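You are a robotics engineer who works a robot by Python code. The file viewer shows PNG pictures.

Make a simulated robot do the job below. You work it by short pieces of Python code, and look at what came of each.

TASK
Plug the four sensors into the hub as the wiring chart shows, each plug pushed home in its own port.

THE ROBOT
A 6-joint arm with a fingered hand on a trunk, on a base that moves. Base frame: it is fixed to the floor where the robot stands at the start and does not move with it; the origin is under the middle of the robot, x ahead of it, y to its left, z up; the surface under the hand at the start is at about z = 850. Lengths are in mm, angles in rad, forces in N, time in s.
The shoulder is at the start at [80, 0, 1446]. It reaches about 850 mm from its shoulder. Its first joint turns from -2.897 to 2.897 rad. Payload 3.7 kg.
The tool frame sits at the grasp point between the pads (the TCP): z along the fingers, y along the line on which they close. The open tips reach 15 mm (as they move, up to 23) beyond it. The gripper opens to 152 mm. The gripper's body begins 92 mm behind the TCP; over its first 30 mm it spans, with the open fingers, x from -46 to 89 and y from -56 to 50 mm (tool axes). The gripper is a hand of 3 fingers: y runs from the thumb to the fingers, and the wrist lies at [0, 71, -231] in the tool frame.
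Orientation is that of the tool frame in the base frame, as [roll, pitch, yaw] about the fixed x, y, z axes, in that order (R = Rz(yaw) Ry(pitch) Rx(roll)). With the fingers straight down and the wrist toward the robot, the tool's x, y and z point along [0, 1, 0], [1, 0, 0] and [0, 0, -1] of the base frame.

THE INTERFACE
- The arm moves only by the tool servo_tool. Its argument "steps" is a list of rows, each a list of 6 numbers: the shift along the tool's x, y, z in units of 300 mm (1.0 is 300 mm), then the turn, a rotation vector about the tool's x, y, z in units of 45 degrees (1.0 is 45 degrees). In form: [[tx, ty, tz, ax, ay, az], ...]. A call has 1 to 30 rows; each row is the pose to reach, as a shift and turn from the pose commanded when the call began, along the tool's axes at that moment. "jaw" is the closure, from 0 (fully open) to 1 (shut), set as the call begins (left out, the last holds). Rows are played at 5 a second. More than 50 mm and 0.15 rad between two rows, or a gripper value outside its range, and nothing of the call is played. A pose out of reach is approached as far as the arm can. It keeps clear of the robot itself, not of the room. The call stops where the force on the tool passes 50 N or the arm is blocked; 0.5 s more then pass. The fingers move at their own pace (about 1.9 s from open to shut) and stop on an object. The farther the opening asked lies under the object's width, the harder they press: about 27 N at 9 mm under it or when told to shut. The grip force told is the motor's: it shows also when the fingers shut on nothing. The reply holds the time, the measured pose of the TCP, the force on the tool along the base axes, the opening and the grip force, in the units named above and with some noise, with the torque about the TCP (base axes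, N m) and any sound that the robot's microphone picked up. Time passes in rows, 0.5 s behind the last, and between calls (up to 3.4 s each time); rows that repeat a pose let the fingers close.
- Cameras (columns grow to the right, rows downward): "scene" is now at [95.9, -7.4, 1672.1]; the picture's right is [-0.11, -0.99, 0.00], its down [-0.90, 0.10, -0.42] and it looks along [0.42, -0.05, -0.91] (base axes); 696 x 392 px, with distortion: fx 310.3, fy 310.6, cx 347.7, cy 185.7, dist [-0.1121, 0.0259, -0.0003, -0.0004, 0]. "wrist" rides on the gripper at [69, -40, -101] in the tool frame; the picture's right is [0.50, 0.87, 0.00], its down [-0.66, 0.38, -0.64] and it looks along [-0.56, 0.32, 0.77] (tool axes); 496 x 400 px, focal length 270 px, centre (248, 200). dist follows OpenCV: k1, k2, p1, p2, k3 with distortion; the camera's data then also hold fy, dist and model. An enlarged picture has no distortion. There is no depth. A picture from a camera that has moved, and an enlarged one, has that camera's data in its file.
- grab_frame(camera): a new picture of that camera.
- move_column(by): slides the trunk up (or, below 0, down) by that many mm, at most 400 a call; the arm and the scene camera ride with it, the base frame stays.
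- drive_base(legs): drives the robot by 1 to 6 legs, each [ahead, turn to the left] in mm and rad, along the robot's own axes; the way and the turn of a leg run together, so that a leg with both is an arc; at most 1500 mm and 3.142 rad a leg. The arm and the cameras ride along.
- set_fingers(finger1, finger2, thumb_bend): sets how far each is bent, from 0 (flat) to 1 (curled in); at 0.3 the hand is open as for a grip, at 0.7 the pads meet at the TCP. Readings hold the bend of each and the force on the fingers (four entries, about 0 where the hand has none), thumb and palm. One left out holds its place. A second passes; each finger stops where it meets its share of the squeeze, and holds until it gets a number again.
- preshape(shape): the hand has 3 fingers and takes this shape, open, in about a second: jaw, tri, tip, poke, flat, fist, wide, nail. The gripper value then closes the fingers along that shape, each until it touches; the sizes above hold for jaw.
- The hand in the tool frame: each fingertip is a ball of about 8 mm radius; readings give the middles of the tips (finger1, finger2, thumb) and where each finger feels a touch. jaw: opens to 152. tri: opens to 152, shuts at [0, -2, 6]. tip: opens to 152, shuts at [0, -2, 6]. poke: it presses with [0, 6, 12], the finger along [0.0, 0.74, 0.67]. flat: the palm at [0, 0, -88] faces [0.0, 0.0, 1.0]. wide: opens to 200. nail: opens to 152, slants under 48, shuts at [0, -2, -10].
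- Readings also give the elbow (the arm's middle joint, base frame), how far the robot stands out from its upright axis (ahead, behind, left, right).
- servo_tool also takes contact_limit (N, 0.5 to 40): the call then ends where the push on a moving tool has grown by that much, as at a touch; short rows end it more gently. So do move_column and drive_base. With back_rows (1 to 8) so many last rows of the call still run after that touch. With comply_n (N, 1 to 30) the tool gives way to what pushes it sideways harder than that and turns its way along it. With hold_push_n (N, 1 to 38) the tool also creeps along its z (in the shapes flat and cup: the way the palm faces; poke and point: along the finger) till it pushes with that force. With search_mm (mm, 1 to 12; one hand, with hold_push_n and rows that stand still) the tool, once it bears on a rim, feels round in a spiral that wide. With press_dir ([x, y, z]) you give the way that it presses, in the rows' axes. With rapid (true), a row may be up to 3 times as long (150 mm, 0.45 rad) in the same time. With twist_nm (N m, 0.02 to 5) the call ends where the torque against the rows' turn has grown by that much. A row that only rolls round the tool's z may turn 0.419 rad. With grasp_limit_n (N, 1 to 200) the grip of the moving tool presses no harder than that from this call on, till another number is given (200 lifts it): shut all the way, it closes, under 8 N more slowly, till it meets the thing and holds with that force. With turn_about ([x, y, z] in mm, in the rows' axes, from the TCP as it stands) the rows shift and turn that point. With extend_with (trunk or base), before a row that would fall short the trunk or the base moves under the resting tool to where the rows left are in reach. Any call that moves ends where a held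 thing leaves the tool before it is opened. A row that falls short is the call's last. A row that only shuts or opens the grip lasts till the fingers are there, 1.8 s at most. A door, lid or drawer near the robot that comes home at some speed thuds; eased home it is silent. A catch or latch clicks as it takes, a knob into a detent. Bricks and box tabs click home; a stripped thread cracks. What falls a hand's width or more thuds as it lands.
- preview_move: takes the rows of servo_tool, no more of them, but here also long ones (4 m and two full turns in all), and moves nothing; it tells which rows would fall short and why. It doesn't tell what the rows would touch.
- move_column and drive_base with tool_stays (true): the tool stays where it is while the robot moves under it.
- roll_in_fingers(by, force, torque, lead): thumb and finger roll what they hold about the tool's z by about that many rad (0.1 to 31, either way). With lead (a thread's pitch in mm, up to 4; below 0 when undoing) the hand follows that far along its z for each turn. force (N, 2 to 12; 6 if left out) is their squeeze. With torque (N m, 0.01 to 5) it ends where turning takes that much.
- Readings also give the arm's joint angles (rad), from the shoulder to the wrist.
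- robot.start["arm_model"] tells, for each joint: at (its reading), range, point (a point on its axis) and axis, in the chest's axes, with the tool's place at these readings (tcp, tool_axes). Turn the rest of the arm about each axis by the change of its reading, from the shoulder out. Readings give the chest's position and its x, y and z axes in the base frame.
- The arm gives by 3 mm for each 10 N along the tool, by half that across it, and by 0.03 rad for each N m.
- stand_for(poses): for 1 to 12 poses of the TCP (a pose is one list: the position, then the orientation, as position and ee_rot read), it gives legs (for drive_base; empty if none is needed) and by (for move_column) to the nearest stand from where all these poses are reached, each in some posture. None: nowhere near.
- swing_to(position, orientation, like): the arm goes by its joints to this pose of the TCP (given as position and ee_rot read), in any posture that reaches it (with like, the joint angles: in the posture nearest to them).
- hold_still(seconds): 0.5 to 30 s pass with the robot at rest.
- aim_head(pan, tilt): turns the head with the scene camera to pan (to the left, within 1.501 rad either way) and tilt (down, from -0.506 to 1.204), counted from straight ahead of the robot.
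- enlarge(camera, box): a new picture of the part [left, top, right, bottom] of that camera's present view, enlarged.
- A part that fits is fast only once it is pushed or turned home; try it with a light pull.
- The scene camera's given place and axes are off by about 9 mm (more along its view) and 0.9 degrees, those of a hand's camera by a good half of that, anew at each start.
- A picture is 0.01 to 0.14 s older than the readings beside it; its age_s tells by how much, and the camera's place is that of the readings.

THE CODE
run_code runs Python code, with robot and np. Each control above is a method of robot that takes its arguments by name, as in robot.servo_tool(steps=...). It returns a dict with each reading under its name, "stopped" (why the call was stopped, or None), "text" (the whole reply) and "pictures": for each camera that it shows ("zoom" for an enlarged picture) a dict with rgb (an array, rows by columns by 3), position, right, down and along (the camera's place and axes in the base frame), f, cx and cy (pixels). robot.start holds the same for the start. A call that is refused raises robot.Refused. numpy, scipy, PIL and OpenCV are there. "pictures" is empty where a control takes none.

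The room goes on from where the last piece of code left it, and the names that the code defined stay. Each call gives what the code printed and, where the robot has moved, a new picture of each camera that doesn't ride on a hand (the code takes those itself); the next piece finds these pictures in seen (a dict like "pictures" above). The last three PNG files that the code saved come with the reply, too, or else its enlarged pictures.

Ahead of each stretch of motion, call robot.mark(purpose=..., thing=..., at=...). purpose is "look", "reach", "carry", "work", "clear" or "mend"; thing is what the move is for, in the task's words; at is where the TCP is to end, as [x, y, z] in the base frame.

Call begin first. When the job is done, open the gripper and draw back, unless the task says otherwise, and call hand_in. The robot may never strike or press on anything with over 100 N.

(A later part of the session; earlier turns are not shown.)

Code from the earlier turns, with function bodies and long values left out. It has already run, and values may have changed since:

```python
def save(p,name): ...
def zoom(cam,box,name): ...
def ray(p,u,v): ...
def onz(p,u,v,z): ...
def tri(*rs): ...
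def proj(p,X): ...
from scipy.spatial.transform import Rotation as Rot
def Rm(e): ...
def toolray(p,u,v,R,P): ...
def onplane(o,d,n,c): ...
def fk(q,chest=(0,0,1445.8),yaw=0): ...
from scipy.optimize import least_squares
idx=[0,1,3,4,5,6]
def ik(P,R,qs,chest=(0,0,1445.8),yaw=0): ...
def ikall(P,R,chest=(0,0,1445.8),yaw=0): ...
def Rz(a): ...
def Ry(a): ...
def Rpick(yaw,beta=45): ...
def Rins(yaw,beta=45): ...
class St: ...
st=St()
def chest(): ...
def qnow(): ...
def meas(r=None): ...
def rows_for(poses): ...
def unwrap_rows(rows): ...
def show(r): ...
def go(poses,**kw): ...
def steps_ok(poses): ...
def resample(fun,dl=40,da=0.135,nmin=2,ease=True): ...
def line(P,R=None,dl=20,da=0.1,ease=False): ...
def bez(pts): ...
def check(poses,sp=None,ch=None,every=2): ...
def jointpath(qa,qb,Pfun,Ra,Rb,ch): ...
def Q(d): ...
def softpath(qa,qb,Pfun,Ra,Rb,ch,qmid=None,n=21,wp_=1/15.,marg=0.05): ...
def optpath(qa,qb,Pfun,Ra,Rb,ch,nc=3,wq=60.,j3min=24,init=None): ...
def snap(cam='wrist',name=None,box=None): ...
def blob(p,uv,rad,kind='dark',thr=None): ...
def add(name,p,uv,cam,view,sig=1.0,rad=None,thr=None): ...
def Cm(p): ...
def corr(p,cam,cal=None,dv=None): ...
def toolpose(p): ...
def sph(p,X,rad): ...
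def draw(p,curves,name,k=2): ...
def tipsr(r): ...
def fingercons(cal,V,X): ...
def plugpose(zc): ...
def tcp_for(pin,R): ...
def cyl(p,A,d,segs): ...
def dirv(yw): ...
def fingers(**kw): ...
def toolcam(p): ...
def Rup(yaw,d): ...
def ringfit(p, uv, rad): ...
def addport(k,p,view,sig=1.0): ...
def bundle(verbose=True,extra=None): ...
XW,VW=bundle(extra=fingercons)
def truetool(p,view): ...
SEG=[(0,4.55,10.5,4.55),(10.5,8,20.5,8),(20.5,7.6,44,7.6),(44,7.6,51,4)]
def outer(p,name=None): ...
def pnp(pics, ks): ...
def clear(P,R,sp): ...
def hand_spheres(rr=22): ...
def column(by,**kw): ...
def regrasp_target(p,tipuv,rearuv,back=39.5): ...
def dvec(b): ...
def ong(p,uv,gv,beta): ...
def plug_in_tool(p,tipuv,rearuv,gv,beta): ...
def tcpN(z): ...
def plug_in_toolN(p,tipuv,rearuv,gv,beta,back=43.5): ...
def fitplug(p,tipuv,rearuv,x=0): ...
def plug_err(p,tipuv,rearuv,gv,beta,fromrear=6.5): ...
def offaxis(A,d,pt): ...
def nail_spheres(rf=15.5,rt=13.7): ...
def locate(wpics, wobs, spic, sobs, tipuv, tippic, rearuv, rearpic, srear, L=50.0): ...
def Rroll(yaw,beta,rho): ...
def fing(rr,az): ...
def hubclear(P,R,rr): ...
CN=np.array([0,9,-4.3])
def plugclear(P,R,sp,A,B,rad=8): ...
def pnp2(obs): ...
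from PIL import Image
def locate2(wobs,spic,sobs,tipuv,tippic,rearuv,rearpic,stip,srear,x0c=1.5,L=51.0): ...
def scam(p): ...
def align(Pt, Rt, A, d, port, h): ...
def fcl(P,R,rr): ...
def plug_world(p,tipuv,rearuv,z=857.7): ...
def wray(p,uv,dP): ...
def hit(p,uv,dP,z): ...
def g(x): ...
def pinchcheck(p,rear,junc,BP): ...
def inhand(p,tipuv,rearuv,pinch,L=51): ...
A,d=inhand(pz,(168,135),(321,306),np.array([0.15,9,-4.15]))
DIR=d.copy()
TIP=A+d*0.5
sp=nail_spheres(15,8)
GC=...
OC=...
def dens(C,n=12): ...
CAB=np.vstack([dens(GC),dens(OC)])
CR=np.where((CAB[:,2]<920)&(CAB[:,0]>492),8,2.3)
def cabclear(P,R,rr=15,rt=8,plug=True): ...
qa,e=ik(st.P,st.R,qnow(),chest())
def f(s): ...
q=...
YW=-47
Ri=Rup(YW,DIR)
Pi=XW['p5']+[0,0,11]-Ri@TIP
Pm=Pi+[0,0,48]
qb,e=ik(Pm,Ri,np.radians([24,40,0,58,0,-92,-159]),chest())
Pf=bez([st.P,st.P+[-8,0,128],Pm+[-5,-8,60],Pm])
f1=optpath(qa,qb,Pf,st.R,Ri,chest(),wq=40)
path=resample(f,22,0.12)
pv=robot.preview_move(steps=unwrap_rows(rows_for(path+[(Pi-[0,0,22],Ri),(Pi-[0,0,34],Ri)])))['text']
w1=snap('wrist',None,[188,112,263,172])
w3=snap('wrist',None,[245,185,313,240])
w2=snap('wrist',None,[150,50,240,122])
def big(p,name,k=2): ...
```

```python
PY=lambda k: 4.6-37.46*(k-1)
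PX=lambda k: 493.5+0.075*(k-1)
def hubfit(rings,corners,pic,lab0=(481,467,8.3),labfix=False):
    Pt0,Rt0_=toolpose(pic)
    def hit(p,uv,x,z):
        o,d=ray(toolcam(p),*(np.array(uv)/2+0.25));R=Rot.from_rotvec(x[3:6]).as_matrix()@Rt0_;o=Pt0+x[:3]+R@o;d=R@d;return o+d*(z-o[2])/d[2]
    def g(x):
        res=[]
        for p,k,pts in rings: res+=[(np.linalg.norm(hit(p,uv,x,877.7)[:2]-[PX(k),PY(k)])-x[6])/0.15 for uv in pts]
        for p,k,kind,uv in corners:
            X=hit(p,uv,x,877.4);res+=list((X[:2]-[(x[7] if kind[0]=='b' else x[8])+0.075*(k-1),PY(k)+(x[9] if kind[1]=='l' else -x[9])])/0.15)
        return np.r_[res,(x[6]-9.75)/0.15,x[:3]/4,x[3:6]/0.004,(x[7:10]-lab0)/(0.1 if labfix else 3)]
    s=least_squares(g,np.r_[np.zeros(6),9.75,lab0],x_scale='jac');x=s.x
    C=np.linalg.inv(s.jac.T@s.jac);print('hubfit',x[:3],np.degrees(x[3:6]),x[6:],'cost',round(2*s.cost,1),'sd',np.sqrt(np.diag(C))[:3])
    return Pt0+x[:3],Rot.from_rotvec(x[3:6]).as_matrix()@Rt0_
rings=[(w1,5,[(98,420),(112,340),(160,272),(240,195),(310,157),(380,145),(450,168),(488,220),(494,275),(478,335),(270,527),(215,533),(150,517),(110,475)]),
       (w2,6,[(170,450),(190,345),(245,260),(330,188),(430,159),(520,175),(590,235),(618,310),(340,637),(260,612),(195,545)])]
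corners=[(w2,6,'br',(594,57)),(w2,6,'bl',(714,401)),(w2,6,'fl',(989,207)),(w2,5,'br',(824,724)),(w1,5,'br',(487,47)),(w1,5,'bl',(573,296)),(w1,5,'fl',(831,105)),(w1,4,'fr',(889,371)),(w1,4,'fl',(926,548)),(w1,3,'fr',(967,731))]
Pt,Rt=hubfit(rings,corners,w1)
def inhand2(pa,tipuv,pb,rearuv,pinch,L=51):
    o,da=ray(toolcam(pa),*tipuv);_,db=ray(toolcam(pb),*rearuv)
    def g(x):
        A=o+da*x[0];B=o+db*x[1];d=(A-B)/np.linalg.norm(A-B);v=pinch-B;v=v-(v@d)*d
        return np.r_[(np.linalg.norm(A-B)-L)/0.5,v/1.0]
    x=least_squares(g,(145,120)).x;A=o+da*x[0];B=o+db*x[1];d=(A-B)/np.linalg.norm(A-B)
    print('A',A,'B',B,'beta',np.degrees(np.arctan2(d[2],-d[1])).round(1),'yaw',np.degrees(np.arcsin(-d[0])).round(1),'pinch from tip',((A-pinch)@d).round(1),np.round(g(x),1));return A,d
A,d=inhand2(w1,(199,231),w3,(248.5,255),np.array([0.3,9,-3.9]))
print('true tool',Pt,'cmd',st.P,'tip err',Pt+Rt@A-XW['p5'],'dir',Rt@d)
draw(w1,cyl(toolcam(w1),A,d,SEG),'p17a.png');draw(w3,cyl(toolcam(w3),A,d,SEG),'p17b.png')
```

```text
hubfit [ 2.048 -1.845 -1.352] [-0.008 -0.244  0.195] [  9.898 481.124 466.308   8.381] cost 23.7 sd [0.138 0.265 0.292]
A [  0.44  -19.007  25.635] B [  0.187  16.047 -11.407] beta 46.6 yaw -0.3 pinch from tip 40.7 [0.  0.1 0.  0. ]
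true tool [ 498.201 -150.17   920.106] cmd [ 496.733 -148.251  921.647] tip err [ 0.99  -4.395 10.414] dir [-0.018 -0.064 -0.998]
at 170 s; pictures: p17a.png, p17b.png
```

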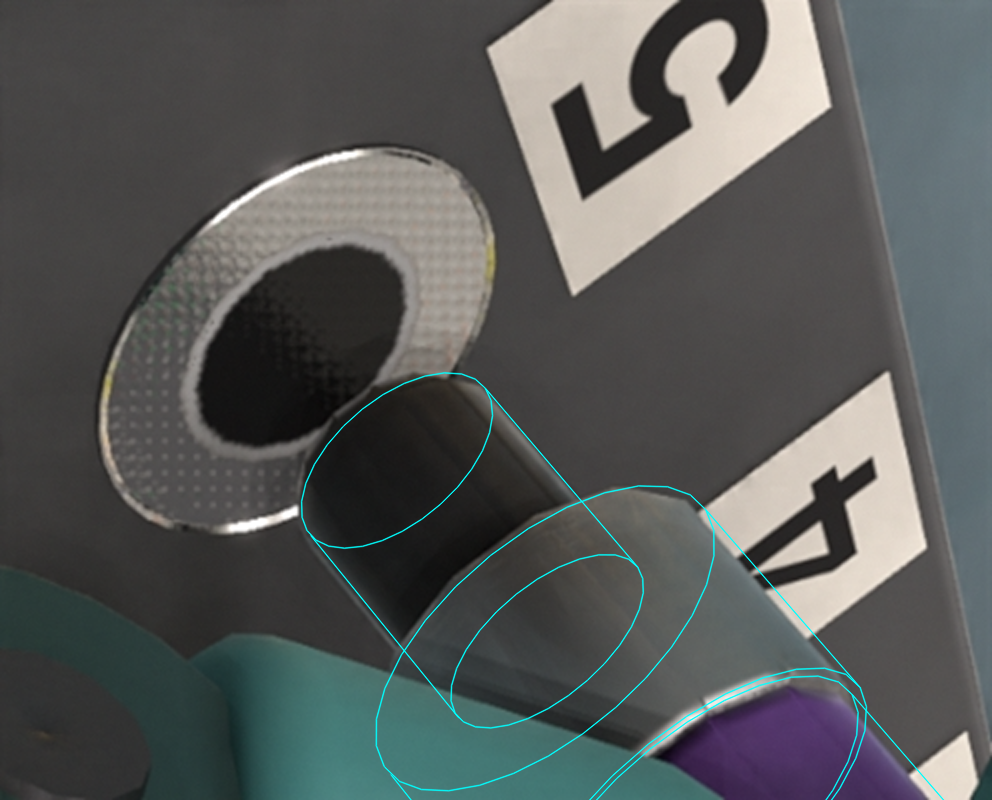

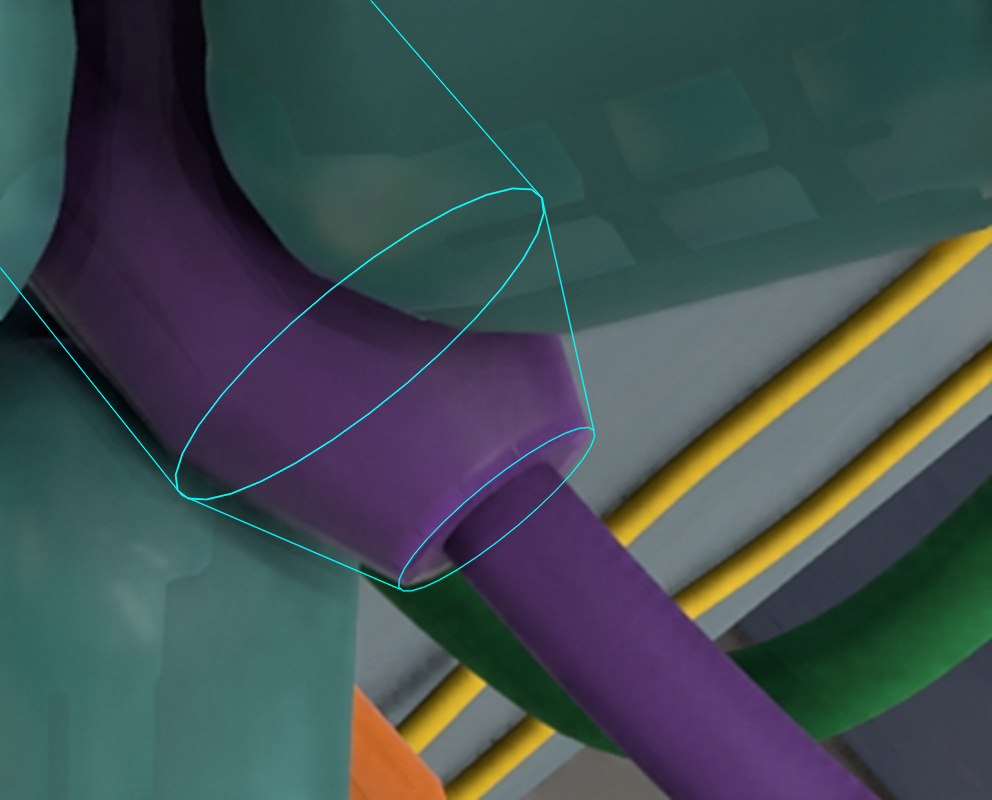

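```python
o,da=ray(toolcam(w1),199,231);A2=A+da*0.6;d2=(A2-(A-51*d));d2/=np.linalg.norm(d2)
XW['p5']=np.array([PX(5),PY(5),878.0])
Pa,Ra=align(Pt,Rt,A2,d2,'p5',0);TIP=A2.copy();DIR=d2.copy();print(Pa)
robot.mark(purpose='carry',thing='purple plug (B2) into port 5',at=(Pa-[0,0,3]).round(1).tolist())
r=go([(Pa+[0,0,6.5],Ra),(Pa+[0,0,3.5],Ra),(Pa+[0,0,1.5],Ra),(Pa+[0,0,0],Ra),(Pa+[0,0,-1.5],Ra),(Pa+[0,0,-3],Ra)],contact_limit=3)
w1=snap('wrist',None,[188,112,263,172]);big(w1,'p18a.png')
```

```text
[ 495.196 -146.081  911.573]
t 172.3 | stopped stopped in row 6: the force on the tool changed by as much as was asked; the commanded pose now lies on the row's line, as far along as the tool got | position [496.0, -145.1, 909.4] | ee_rot [2.386, -0.01, -2.391] | ft_force [-0.3, 0.3, 1.4] | torque [-0.01, -0.02, -0.01] | gripper_width 9.4 | finger_force 15.2 | bend [0.72, 0.72, 0.91] | finger forces [17.4, 18.1, 0.0, 0.1, 2.0, 0.1] | fingertips [[13.5, 7.0, -10.2], [-13.4, 8.6, -9.4], [0.2, -9.0, -10.6]] | q [  24.   50.   33.    1.  -86. -157.] chest [-0.1, -0.3, 1386.8]
   touch [[7.3, 9.0, -4.5], [-6.1, 8.8, -2.5], [-0.8, -4.1, -4.0]]
   joints allow a turn about the tool's z of [0.175, -0.175]
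   stopped in row 6 the force on the tool changed by as much as was asked; the commanded pose now lies on the row's line, as far along as the tool got
at 172 s; pictures: scene, p18a.png
```

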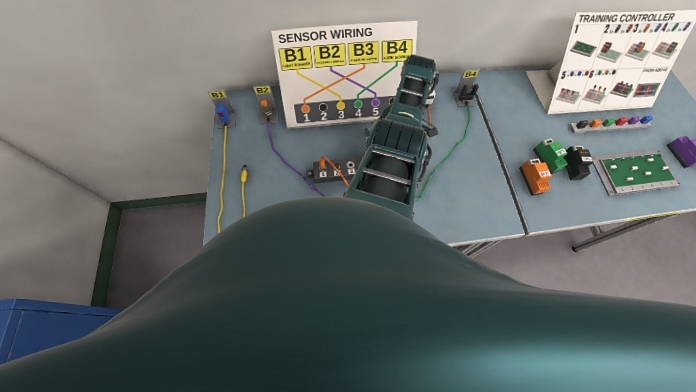

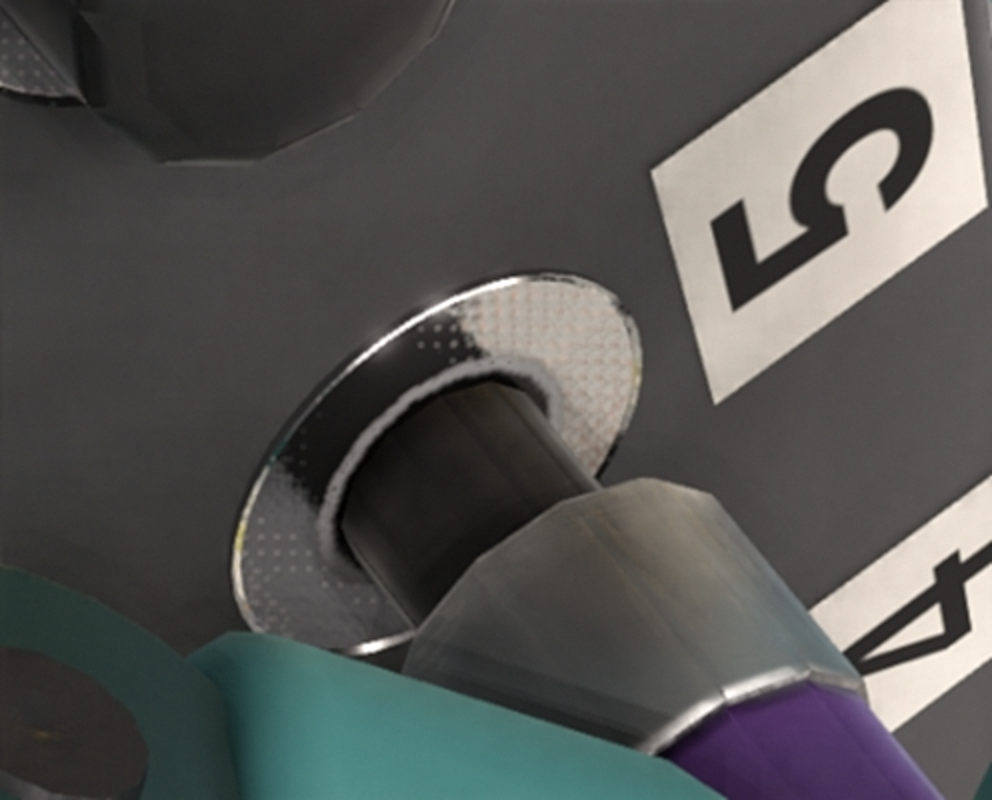

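```python
st.P=np.r_[Pa[:2],909.4];st.R=Ra;P0=st.P.copy()
robot.mark(purpose='work',thing='purple plug (B2): push home in port 5',at=(P0-[0,0,10]).round(1).tolist())
r=go([(P0-[0,0,z],Ra) for z in (0.6,2,4,6.5,9,11.5,14,16,17.7,19)],jaw=1.0,grasp_limit_n=24,contact_limit=22)
w1=snap('wrist',None,[188,112,288,192]);big(w1,'p19a.png');pw=snap('wrist','p19w.png')
```

```text
t 175.0 | stopped None | position [495.2, -145.5, 894.7] | ee_rot [2.387, -0.008, -2.391] | ft_force [-0.8, -0.4, 12.5] | torque [0.06, 0.06, 0.0] | gripper_width 9.2 | finger_force 24.0 | bend [0.72, 0.72, 0.97] | finger forces [23.8, 21.9, 0.1, 0.1, 10.0, 0.0] | fingertips [[14.2, 8.8, -9.5], [-13.4, 8.6, -9.4], [0.4, -2.7, -18.5]] | q [  24.   55.   19.    1.  -77. -158.] chest [-3.1, 0.7, 1386.0]
   touch [[7.7, 8.3, -4.0], [-5.3, 8.9, -3.1], [0.9, 4.4, -10.9]]
   joints allow a turn about the tool's z of [0.0, -0.175]
   heard snap
at 175 s; pictures: scene, p19a.png, p19w.png
```

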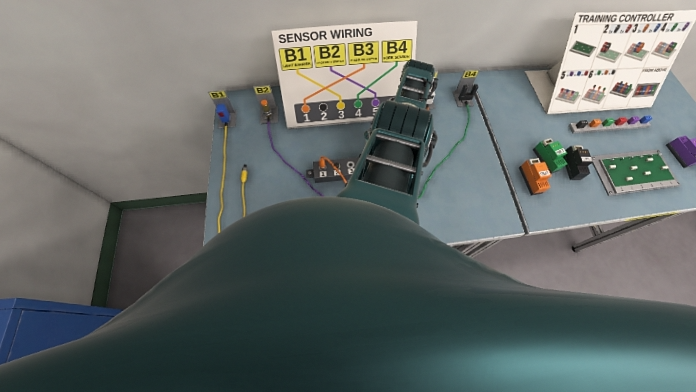

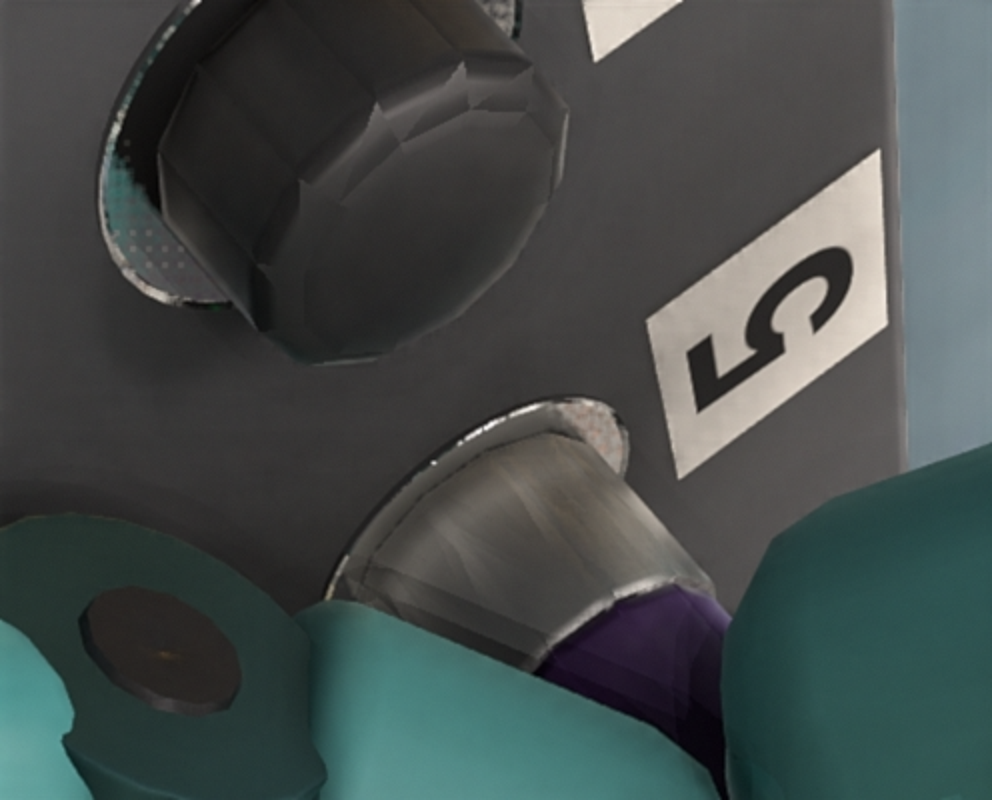

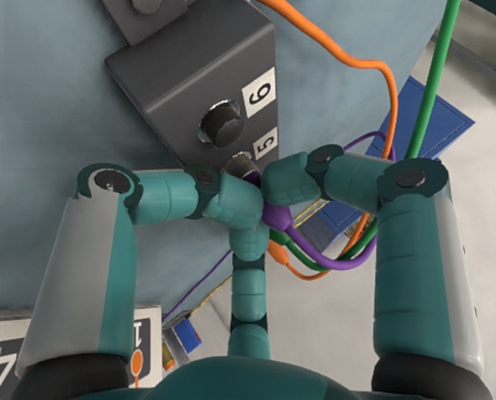

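```python
P0=st.P.copy()
robot.mark(purpose='work',thing='purple plug (B2): light pull to check it holds',at=(P0+[0,0,7]).round(1).tolist())
r=go([(P0+[0,0,z],Ra) for z in (2.5,5,7.2)])
w1=snap('wrist',None,[188,112,288,192]);big(w1,'p20a.png')
s3=snap('scene','p20s.png',[215,150,345,205]);s5=snap('scene','p20t.png',[222,160,268,192])
for rt in (14,17,19.5,22): print(rt,cabclear(np.array([496.6,-147.3,894.0]),Ra,rt,rt,False))
```

```text
t 176.1 | stopped None | position [495.5, -145.5, 895.2] | ee_rot [2.387, -0.009, -2.39] | ft_force [-0.8, -3.1, 0.4] | torque [0.01, -0.01, 0.0] | gripper_width 8.6 | finger_force 24.3 | bend [0.72, 0.72, 0.96] | finger forces [23.4, 22.3, 0.1, 0.0, 10.4, 0.0] | fingertips [[14.2, 8.8, -9.5], [-12.5, 8.4, -8.9], [0.2, -2.3, -16.9]] | q [  24.   52.   25.    1.  -80. -158.] chest [0.4, -0.2, 1386.7]
   touch [[8.2, 8.9, -2.8], [-5.3, 9.0, -2.5], [1.0, 3.4, -10.9]]
   joints allow a turn about the tool's z of [0.175, -0.175]
14 [11.7 -3.  10.5]
17 [11.4 -3.3 10.6]
19.5 [11.1 -3.9 10.8]
22 [10.8 -4.3 11. ]
at 176 s; pictures: scene, p20a.png, p20s.png, p20t.png
```

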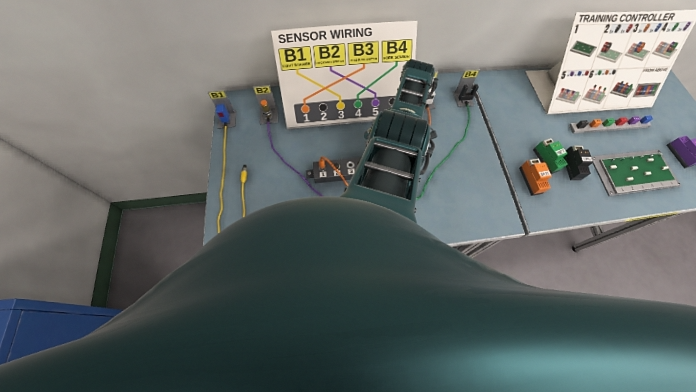

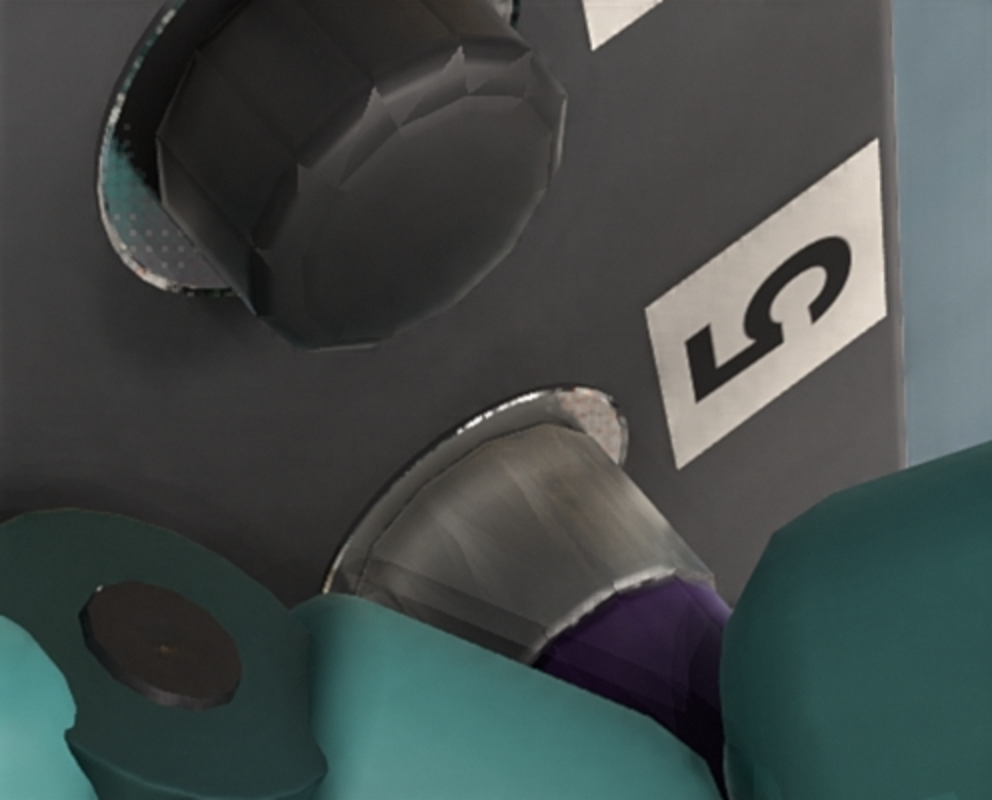

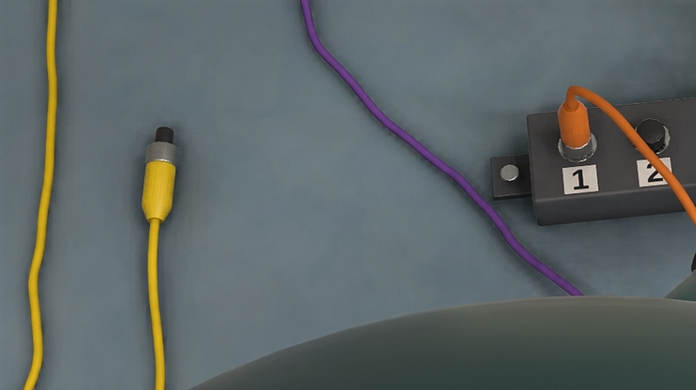

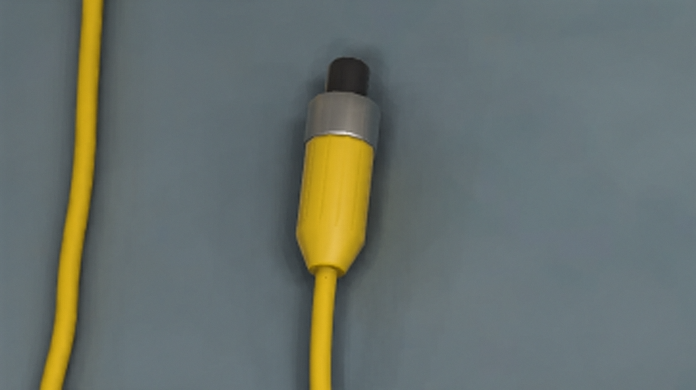

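```python
r=go([(st.P+[0,0,2.2],Ra)])
w1=snap('wrist',None,[188,112,288,192]);big(w1,'p21a.png')
q_=corr(s3,'s');off=(np.array([577,149.])-proj(q_,XW['p1']))/s3['f'];print(off*310)
q5=corr(s5,'s');q5['cx']+=off[0]*s5['f'];q5['cy']+=off[1]*s5['f']
Ty=onz(q5,349,66,857.7);By=onz(q5,325,268,857.7);print(Ty,By,np.linalg.norm(Ty-By),np.degrees(np.arctan2(*(Ty-By)[[1,0]])))
print('own cable',onz(q5,72,260,852.3),onz(q5,53,385,852.3))
dy=(Ty-By)/np.linalg.norm(Ty-By);By=(Ty+By)/2-dy*25.5
BP=39;YP=np.degrees(np.arctan2(dy[1],dy[0]));Rg=Rpick(YP,BP);pin=By+dy*11.5;pin[2]=857.6;Pg=pin-Rg@CN
qb,e=ik(Pg,Rg,np.radians([-50,13,0,70,-90,-55,-80]),chest());print(np.degrees(qb[idx]).round(),e)
```

```text
t 176.9 | stopped None | position [494.7, -144.8, 896.6] | ee_rot [2.388, -0.009, -2.392] | ft_force [1.0, -3.6, -7.0] | torque [-0.03, -0.01, 0.02] | gripper_width 8.2 | finger_force 24.1 | bend [0.72, 0.72, 0.96] | finger forces [24.2, 24.1, 0.0, 0.0, 9.8, 0.0] | fingertips [[14.2, 8.8, -9.5], [-12.5, 8.4, -8.9], [0.2, -2.3, -16.9]] | q [  24.   50.   28.    1.  -82. -157.] chest [1.5, 0.2, 1387.5]
   touch [[7.8, 9.7, -3.5], [-6.3, 9.4, -2.0], [1.5, 4.3, -11.0]]
   joints allow a turn about the tool's z of [0.175, -0.175]
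[-0.244  0.881]
[538.824 217.558 857.7  ] [487.562 221.508 857.7  ] 51.41375973655827 -4.406717711016858
own cable [498.571 279.542 852.3  ] [467.889 281.932 852.3  ]
[-46.   6.  79. -80. -50. -93.] 2.1536814170154594e-13
at 177 s; pictures: scene, p21a.png
```

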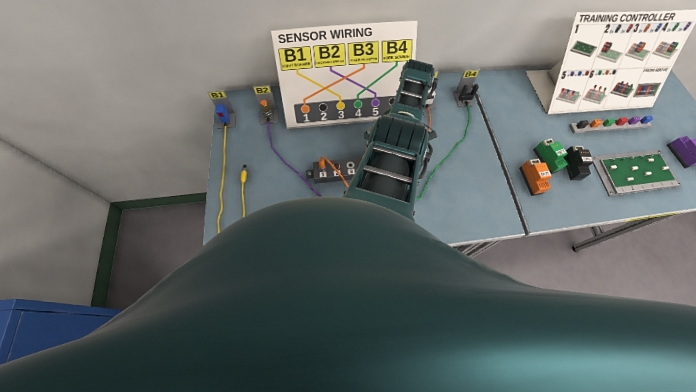

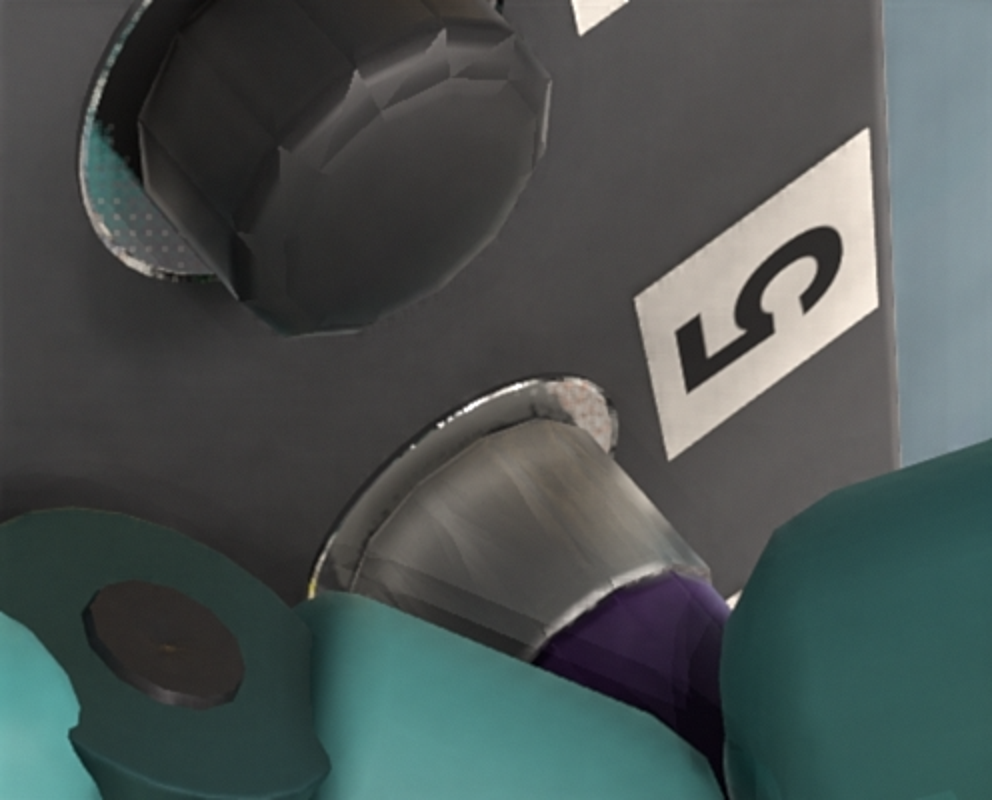

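```python
robot.mark(purpose='work',thing='purple plug (B2): leave it seated',at=(st.P-[0,0,4]).round(1).tolist())
r=go([(st.P-[0,0,2.2],Ra),(st.P-[0,0,4.2],Ra)])
w1=snap('wrist',None,[188,112,288,192]);big(w1,'p22a.png')
PC=np.array([(493.8,-145.2,880),(493.8,-145.2,919),(491,-142,942),(478,-126,951),(452,-97,940),(428,-65,915),(410,-30,880),(425,10,855)],float)
CAB=np.vstack([dens(GC),dens(OC),dens(PC)]);CR=np.where((CAB[:,2]<920)&(CAB[:,0]>492),8,2.3)
offy=np.array([2.0,1.5,0])
Ppre=Pg+offy+[0,0,20];Pmid=Ppre+[0,0,45]
P0=st.P.copy();hb=dirv(-47);P1=P0+[0,0,52]+hb*10
qa,e=ik(P1,Ra,qnow(),chest());qm,e=ik(Pmid,Rg,qb,chest())
Pf=bez([P1,P1+[5,5,85],Pmid+[0,-25,90],Pmid]);f1=optpath(qa,qm,Pf,Ra,Rg,chest(),wq=40)
def f(s):
    if s<=0.88: return f1(s/0.88)
    return Pmid+(Ppre-Pmid)*(s-0.88)/0.12,Rg
head=[(P0+[0,0,z]+hb*h,Ra) for z,h in ((0.6,0),(1.3,0),(2,0),(3.5,0),(8,0.5),(17,2),(32,5),(52,10))]
path=head+resample(f,36,0.135)[1:]
q=qnow();print(len(path),steps_ok(path));sp=nail_spheres(23,22)
for i,(P,R) in enumerate(path):
    q,e=ik(P,R,q,chest());print(i,P.round(),np.degrees(q[idx]).round(),round(e,1),cabclear(P,R,23,22,False),clear(P,R,sp)[[0,2,3]])
print(robot.preview_move(steps=unwrap_rows(rows_for(path+[(Pg,Rg)])))['text'] if len(path)<30 else 'long')
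```

```text
t 177.8 | stopped None | position [494.9, -144.7, 896.6] | ee_rot [2.388, -0.009, -2.39] | ft_force [1.0, -3.4, 1.6] | torque [0.03, -0.01, 0.03] | gripper_width 8.2 | finger_force 24.0 | bend [0.72, 0.72, 0.95] | finger forces [24.3, 23.3, 0.0, 0.1, 15.0, 0.0] | fingertips [[14.2, 8.8, -9.5], [-12.5, 8.4, -8.9], [0.2, -2.3, -16.9]] | q [  24.   52.   25.    1.  -80. -157.] chest [-0.5, -0.3, 1387.4]
   touch [[7.8, 10.0, -2.8], [-5.4, 9.4, -2.6], [1.4, 3.8, -10.1]]
   joints allow a turn about the tool's z of [0.175, -0.175]
28 [np.float64(34.12493593032658), 0.19187927918321618]
0 [ 495. -146.  896.] [  25.   52.   26.    1.  -80. -158.] 0.0 [ 3.5 -3.7 10.6] [18. 97. 66.]
1 [ 495. -146.  897.] [  25.   52.   26.    1.  -81. -158.] 0.0 [ 3.5 -3.2 10.6] [18. 98. 66.]
2 [ 495. -146.  898.] [  25.   51.   27.    1.  -81. -158.] 0.0 [ 3.5 -2.6 10.6] [19. 98. 66.]
3 [ 495. -146.  899.] [  25.   51.   28.    1.  -82. -158.] 0.0 [ 3.5 -1.5 10.6] [21. 99. 67.]
4 [ 496. -146.  904.] [  25.   50.   30.    1.  -84. -158.] 0.0 [ 3.5  2.1 11.3] [ 25. 101.  68.]
5 [ 497. -148.  913.] [  25.   50.   33.    1.  -86. -158.] 0.0 [ 5.1  9.6 14.9] [ 34. 105.  71.]
6 [ 499. -150.  928.] [  25.   50.   37.    1.  -90. -158.] 0.0 [11.1 23.9 25. ] [ 49. 111.  77.]
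7 [ 502. -153.  948.] [  25.   50.   40.    1.  -94. -158.] 0.0 [20.9 44.  42.2] [ 69. 118.  86.]
8 [ 501. -148.  959.] [  20.   49.   45.   -8.  -98. -160.] 0.0 [25.7 58.1 55.3] [ 83. 122.  90.]
9 [ 503. -141.  968.] [  16.   49.   49.  -14. -100. -161.] 0.0 [27.5 69.6 67.2] [ 94. 125.  87.]
10 [ 505. -128.  977.] [  11.   47.   53.  -21. -102. -161.] 0.0 [34.2 82.3 82.1] [107. 127.  87.]
11 [ 508. -108.  986.] [   6.   46.   57.  -28. -104. -161.] 0.0 [ 46.7  95.5 101. ] [119. 129.  88.]
12 [511. -82. 994.] [  -0.   44.   62.  -35. -105. -160.] 0.0 [ 56.8 107.9 101.1] [131. 133.  92.]
13 [513. -49. 999.] [  -7.   41.   66.  -41. -106. -159.] 0.0 [ 51.7 108.8 104.5] [136. 137.  97.]
14 [ 513.  -15. 1000.] [ -13.   39.   71.  -46. -105. -156.] 0.0 [ 53.3 107.4 111.2] [135. 141. 104.]
15 [512.  19. 999.] [ -19.   36.   75.  -51. -104. -153.] 0.0 [ 63.1 110.  121.9] [132. 146. 109.]
16 [511.  53. 996.] [ -25.   34.   78.  -54. -102. -150.] 0.0 [ 76.5 116.8 134.9] [128. 151. 115.]
17 [510.  83. 992.] [ -30.   31.   81.  -57. -100. -146.] 0.0 [ 91.5 127.3 151.5] [123. 156. 120.]
18 [510. 112. 986.] [ -35.   28.   84.  -59.  -96. -142.] 0.0 [108.7 136.6 165.8] [118. 161. 123.]
19 [510. 137. 981.] [ -39.   25.   86.  -61.  -92. -138.] 0.0 [122.9 144.1 177.9] [113. 165. 123.]
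20 [510. 160. 974.] [ -42.   22.   88.  -63.  -87. -133.] 0.0 [136.  148.4 187.2] [107. 165. 123.]
21 [512. 180. 967.] [ -44.   19.   90.  -64.  -82. -129.] 0.0 [146.6 152.8 195.4] [101. 163. 122.]
22 [513. 197. 958.] [ -46.   16.   92.  -66.  -75. -124.] 0.0 [154.7 156.2 201.9] [ 94. 161. 120.]
23 [514. 210. 948.] [ -47.   12.   93.  -67.  -68. -119.] 0.0 [157.7 156.6 204.4] [ 85. 158. 118.]
24 [513. 219. 935.] [ -46.    8.   94.  -68.  -60. -114.] 0.0 [154.4 148.7 199.1] [ 72. 154. 117.]
25 [511. 221. 911.] [ -46.    6.   91.  -71.  -53. -107.] 0.0 [149.8 136.7 190.8] [ 49. 144. 116.]
26 [511. 221. 890.] [ -46.    6.   86.  -74.  -51. -101.] 0.0 [149.7 131.7 188.1] [ 28. 134. 115.]
27 [511. 221. 880.] [-46.   6.  84. -76. -51. -99.] 0.0 [149.7 130.2 187.5] [ 18. 129. 114.]
every row is in reach
fingertips at the last pose, as now bent (base frame): [[494.0, 207.0, 860.0], [497.0, 234.0, 859.0], [500.0, 221.0, 873.0]]
at 178 s; pictures: scene, p22a.png
```

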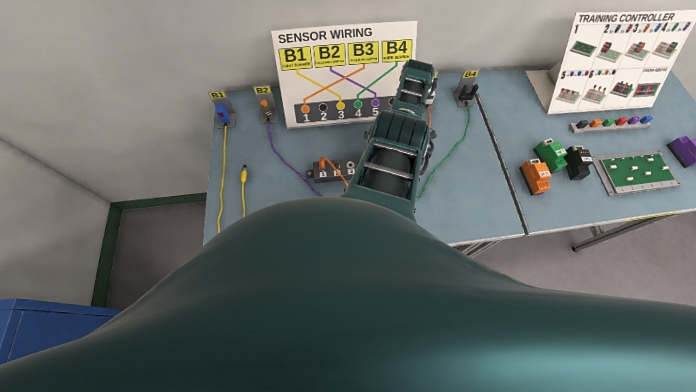

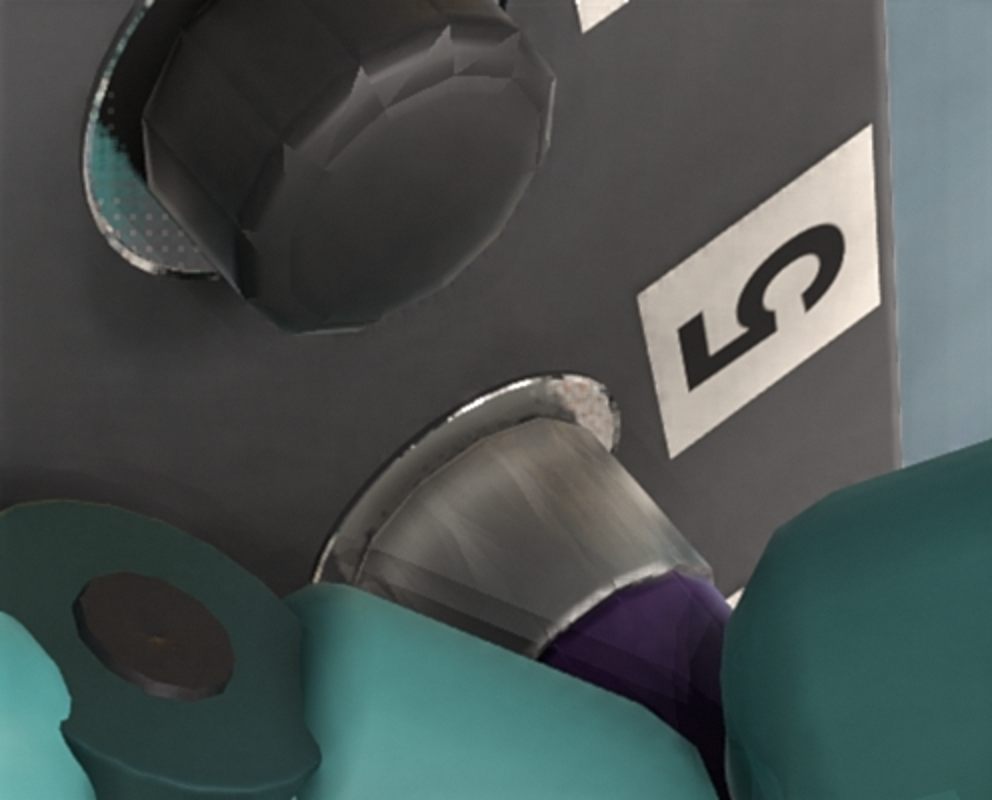

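```python
P0=st.P.copy()
robot.mark(purpose='work',thing='purple plug (B2): press it fully home again',at=(P0-[0,0,1]).round(1).tolist())
r=go([(P0-[0,0,z],Ra) for z in (2.5,4.7,6.3)],contact_limit=18)
w1=snap('wrist',None,[188,112,288,192]);big(w1,'p23a.png')
```

```text
t 178.9 | stopped None | position [495.7, -146.1, 895.5] | ee_rot [2.388, -0.006, -2.391] | ft_force [-1.0, -0.6, 17.6] | torque [0.02, 0.06, 0.03] | gripper_width 9.3 | finger_force 23.7 | bend [0.72, 0.72, 0.95] | finger forces [25.1, 24.1, 0.0, 0.0, 17.7, 0.0] | fingertips [[14.2, 8.8, -9.5], [-12.5, 8.4, -8.9], [0.5, -4.4, -15.9]] | q [  24.   55.   19.    1.  -77. -158.] chest [-2.8, 0.6, 1386.8]
   touch [[8.4, 10.1, -3.3], [-5.6, 9.0, -2.3], [0.8, 2.0, -9.1]]
   joints allow a turn about the tool's z of [0.0, -0.175]
at 179 s; pictures: scene, p23a.png
```

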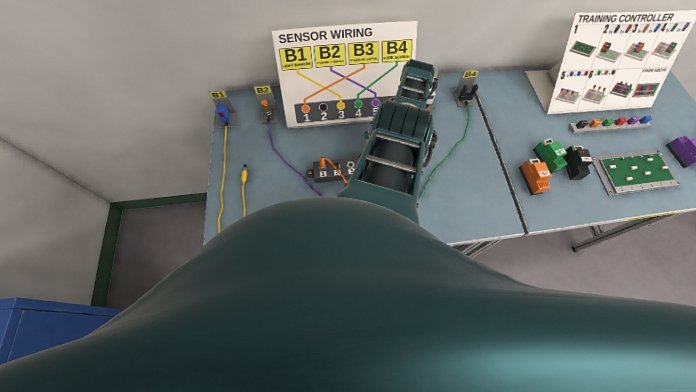

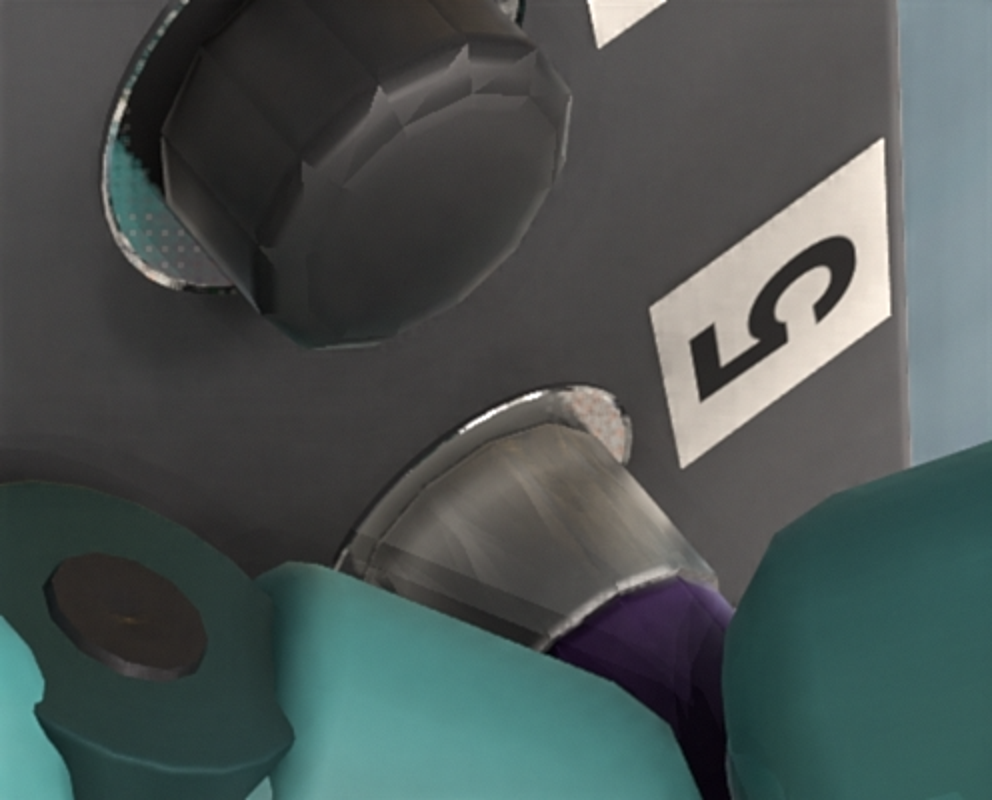

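```python
P0=st.P.copy()
robot.mark(purpose='clear',thing='purple plug (B2): let go',at=(P0+[0,0,58]).round(1).tolist())
r=go([(P0+[0,0,3.5],Ra),(P0+[0,0,6.3],Ra)])
P0=st.P.copy();P1=P0+[0,0,52]+hb*10
qa,e=ik(P1,Ra,qnow(),chest())
Pf=bez([P1,P1+[5,5,85],Pmid+[0,-25,90],Pmid]);f1=optpath(qa,qm,Pf,Ra,Rg,chest(),wq=40)
head=[(P0+[0,0,z]+hb*h,Ra) for z,h in ((0.6,0),(1.3,0),(2,0),(3.5,0),(8,0.5),(17,2),(32,5),(52,10))]
path=head+resample(f,36,0.135);print(len(path),steps_ok(path))
if abs(r['ft_force'][2])<4.5 and len(path)<=30:
    robot.mark(purpose='reach',thing='yellow plug (B1), after letting go of the purple one',at=(Pg+offy).round(1).tolist())
    r=go(path,jaw=0.815)
    pz=snap('wrist','y1z.png',[150,95,350,256]);pw=snap('wrist','y1w.png');s4=snap('scene','y1s.png',[295,135,435,214])
```

```text
t 179.8 | stopped None | position [496.0, -146.4, 895.8] | ee_rot [2.387, -0.009, -2.39] | ft_force [0.3, 0.3, 0.9] | torque [0.0, -0.07, 0.03] | gripper_width 9.4 | finger_force 24.3 | bend [0.72, 0.72, 0.94] | finger forces [25.8, 25.3, 0.0, 0.0, 18.4, 0.0] | fingertips [[14.2, 8.8, -9.5], [-12.5, 8.4, -8.9], [0.5, -4.4, -15.9]] | q [  24.   52.   24.    1.  -80. -158.] chest [-0.5, 0.4, 1386.8]
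   touch [[7.8, 10.1, -3.1], [-6.7, 9.1, -2.0], [0.1, 1.8, -9.3]]
   joints allow a turn about the tool's z of [0.0, -0.175]
29 [np.float64(34.16562744083266), 0.12811100968893505]
t 187.1 | stopped None | position [509.8, 222.2, 876.6] | ee_rot [-2.463, -0.008, -1.642] | ft_force [0.2, 0.1, -0.3] | torque [-0.01, 0.03, -0.01] | gripper_width 28.5 | finger_force 0.1 | bend [0.69, 0.68, 0.55] | finger forces [0.0, 0.0, 0.0, 0.1, 0.0, 0.1] | fingertips [[19.0, 10.6, -10.1], [-19.3, 10.7, -10.2], [0.1, -22.5, -10.5]] | q [-46.   6.  83. -76. -51. -99.] chest [-0.4, 0.5, 1387.0]
   joints allow a turn about the tool's z of [5.236, -0.524]
at 187 s; pictures: scene, y1z.png, y1w.png, y1s.png
```

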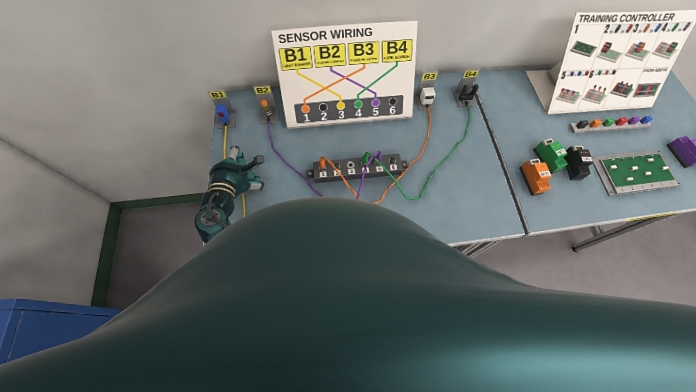

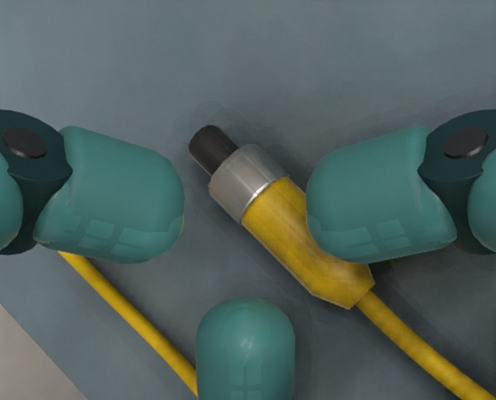

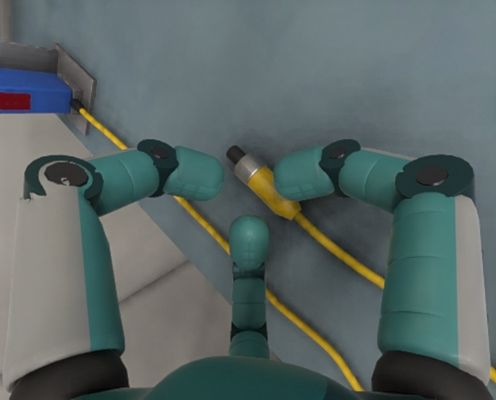

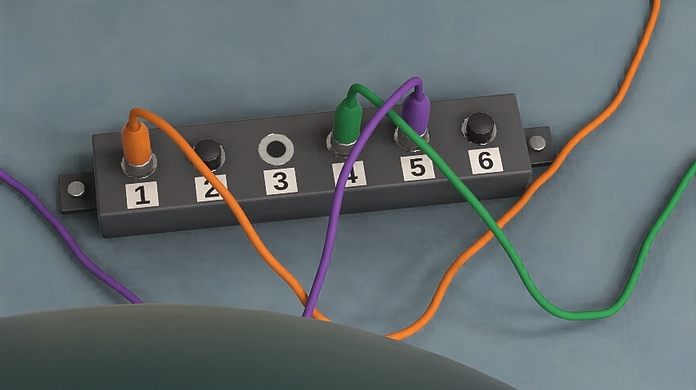

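```python
pa=snap('wrist',None,[215,135,295,199]);pb=snap('wrist',None,[250,175,330,239])
Pt,Rt=toolpose(pz);print(Pt,st.P)
for dz in (0,2,4,6):
    dP=np.array([0,0,dz]);T=hit(pz,(206,141),dP,857.7);B=hit(pz,(363,297),dP,857.7);print(dz,T,B,np.linalg.norm(T-B).round(1),np.degrees(np.arctan2(*(T-B)[[1,0]])).round(1))
dP=np.array([0,0,3.3]);T=hit(pz,(206,141),dP,857.7);B=hit(pz,(363,297),dP,857.7);dd=(T-B)/np.linalg.norm(T-B)
draw(pa,cyl(toolcam(pa),Rt.T@(T-Pt-dP),Rt.T@dd,SEG),'y2a.png');draw(pb,cyl(toolcam(pb),Rt.T@(T-Pt-dP),Rt.T@dd,SEG),'y2b.png')
print(Ty,By)
```

```text
[509.83  222.798 876.328] [510.906 221.364 879.922]
0 [536.792 222.041 857.7  ] [487.592 225.536 857.7  ] 49.3 -4.1
2 [537.819 223.1   857.7  ] [487.824 226.651 857.7  ] 50.1 -4.1
4 [538.845 224.159 857.7  ] [488.056 227.767 857.7  ] 50.9 -4.1
6 [539.872 225.218 857.7  ] [488.287 228.882 857.7  ] 51.7 -4.1
[538.824 217.558 857.7  ] [487.769 221.492 857.7  ]
at 187 s; pictures: y2a.png, y2b.png
```

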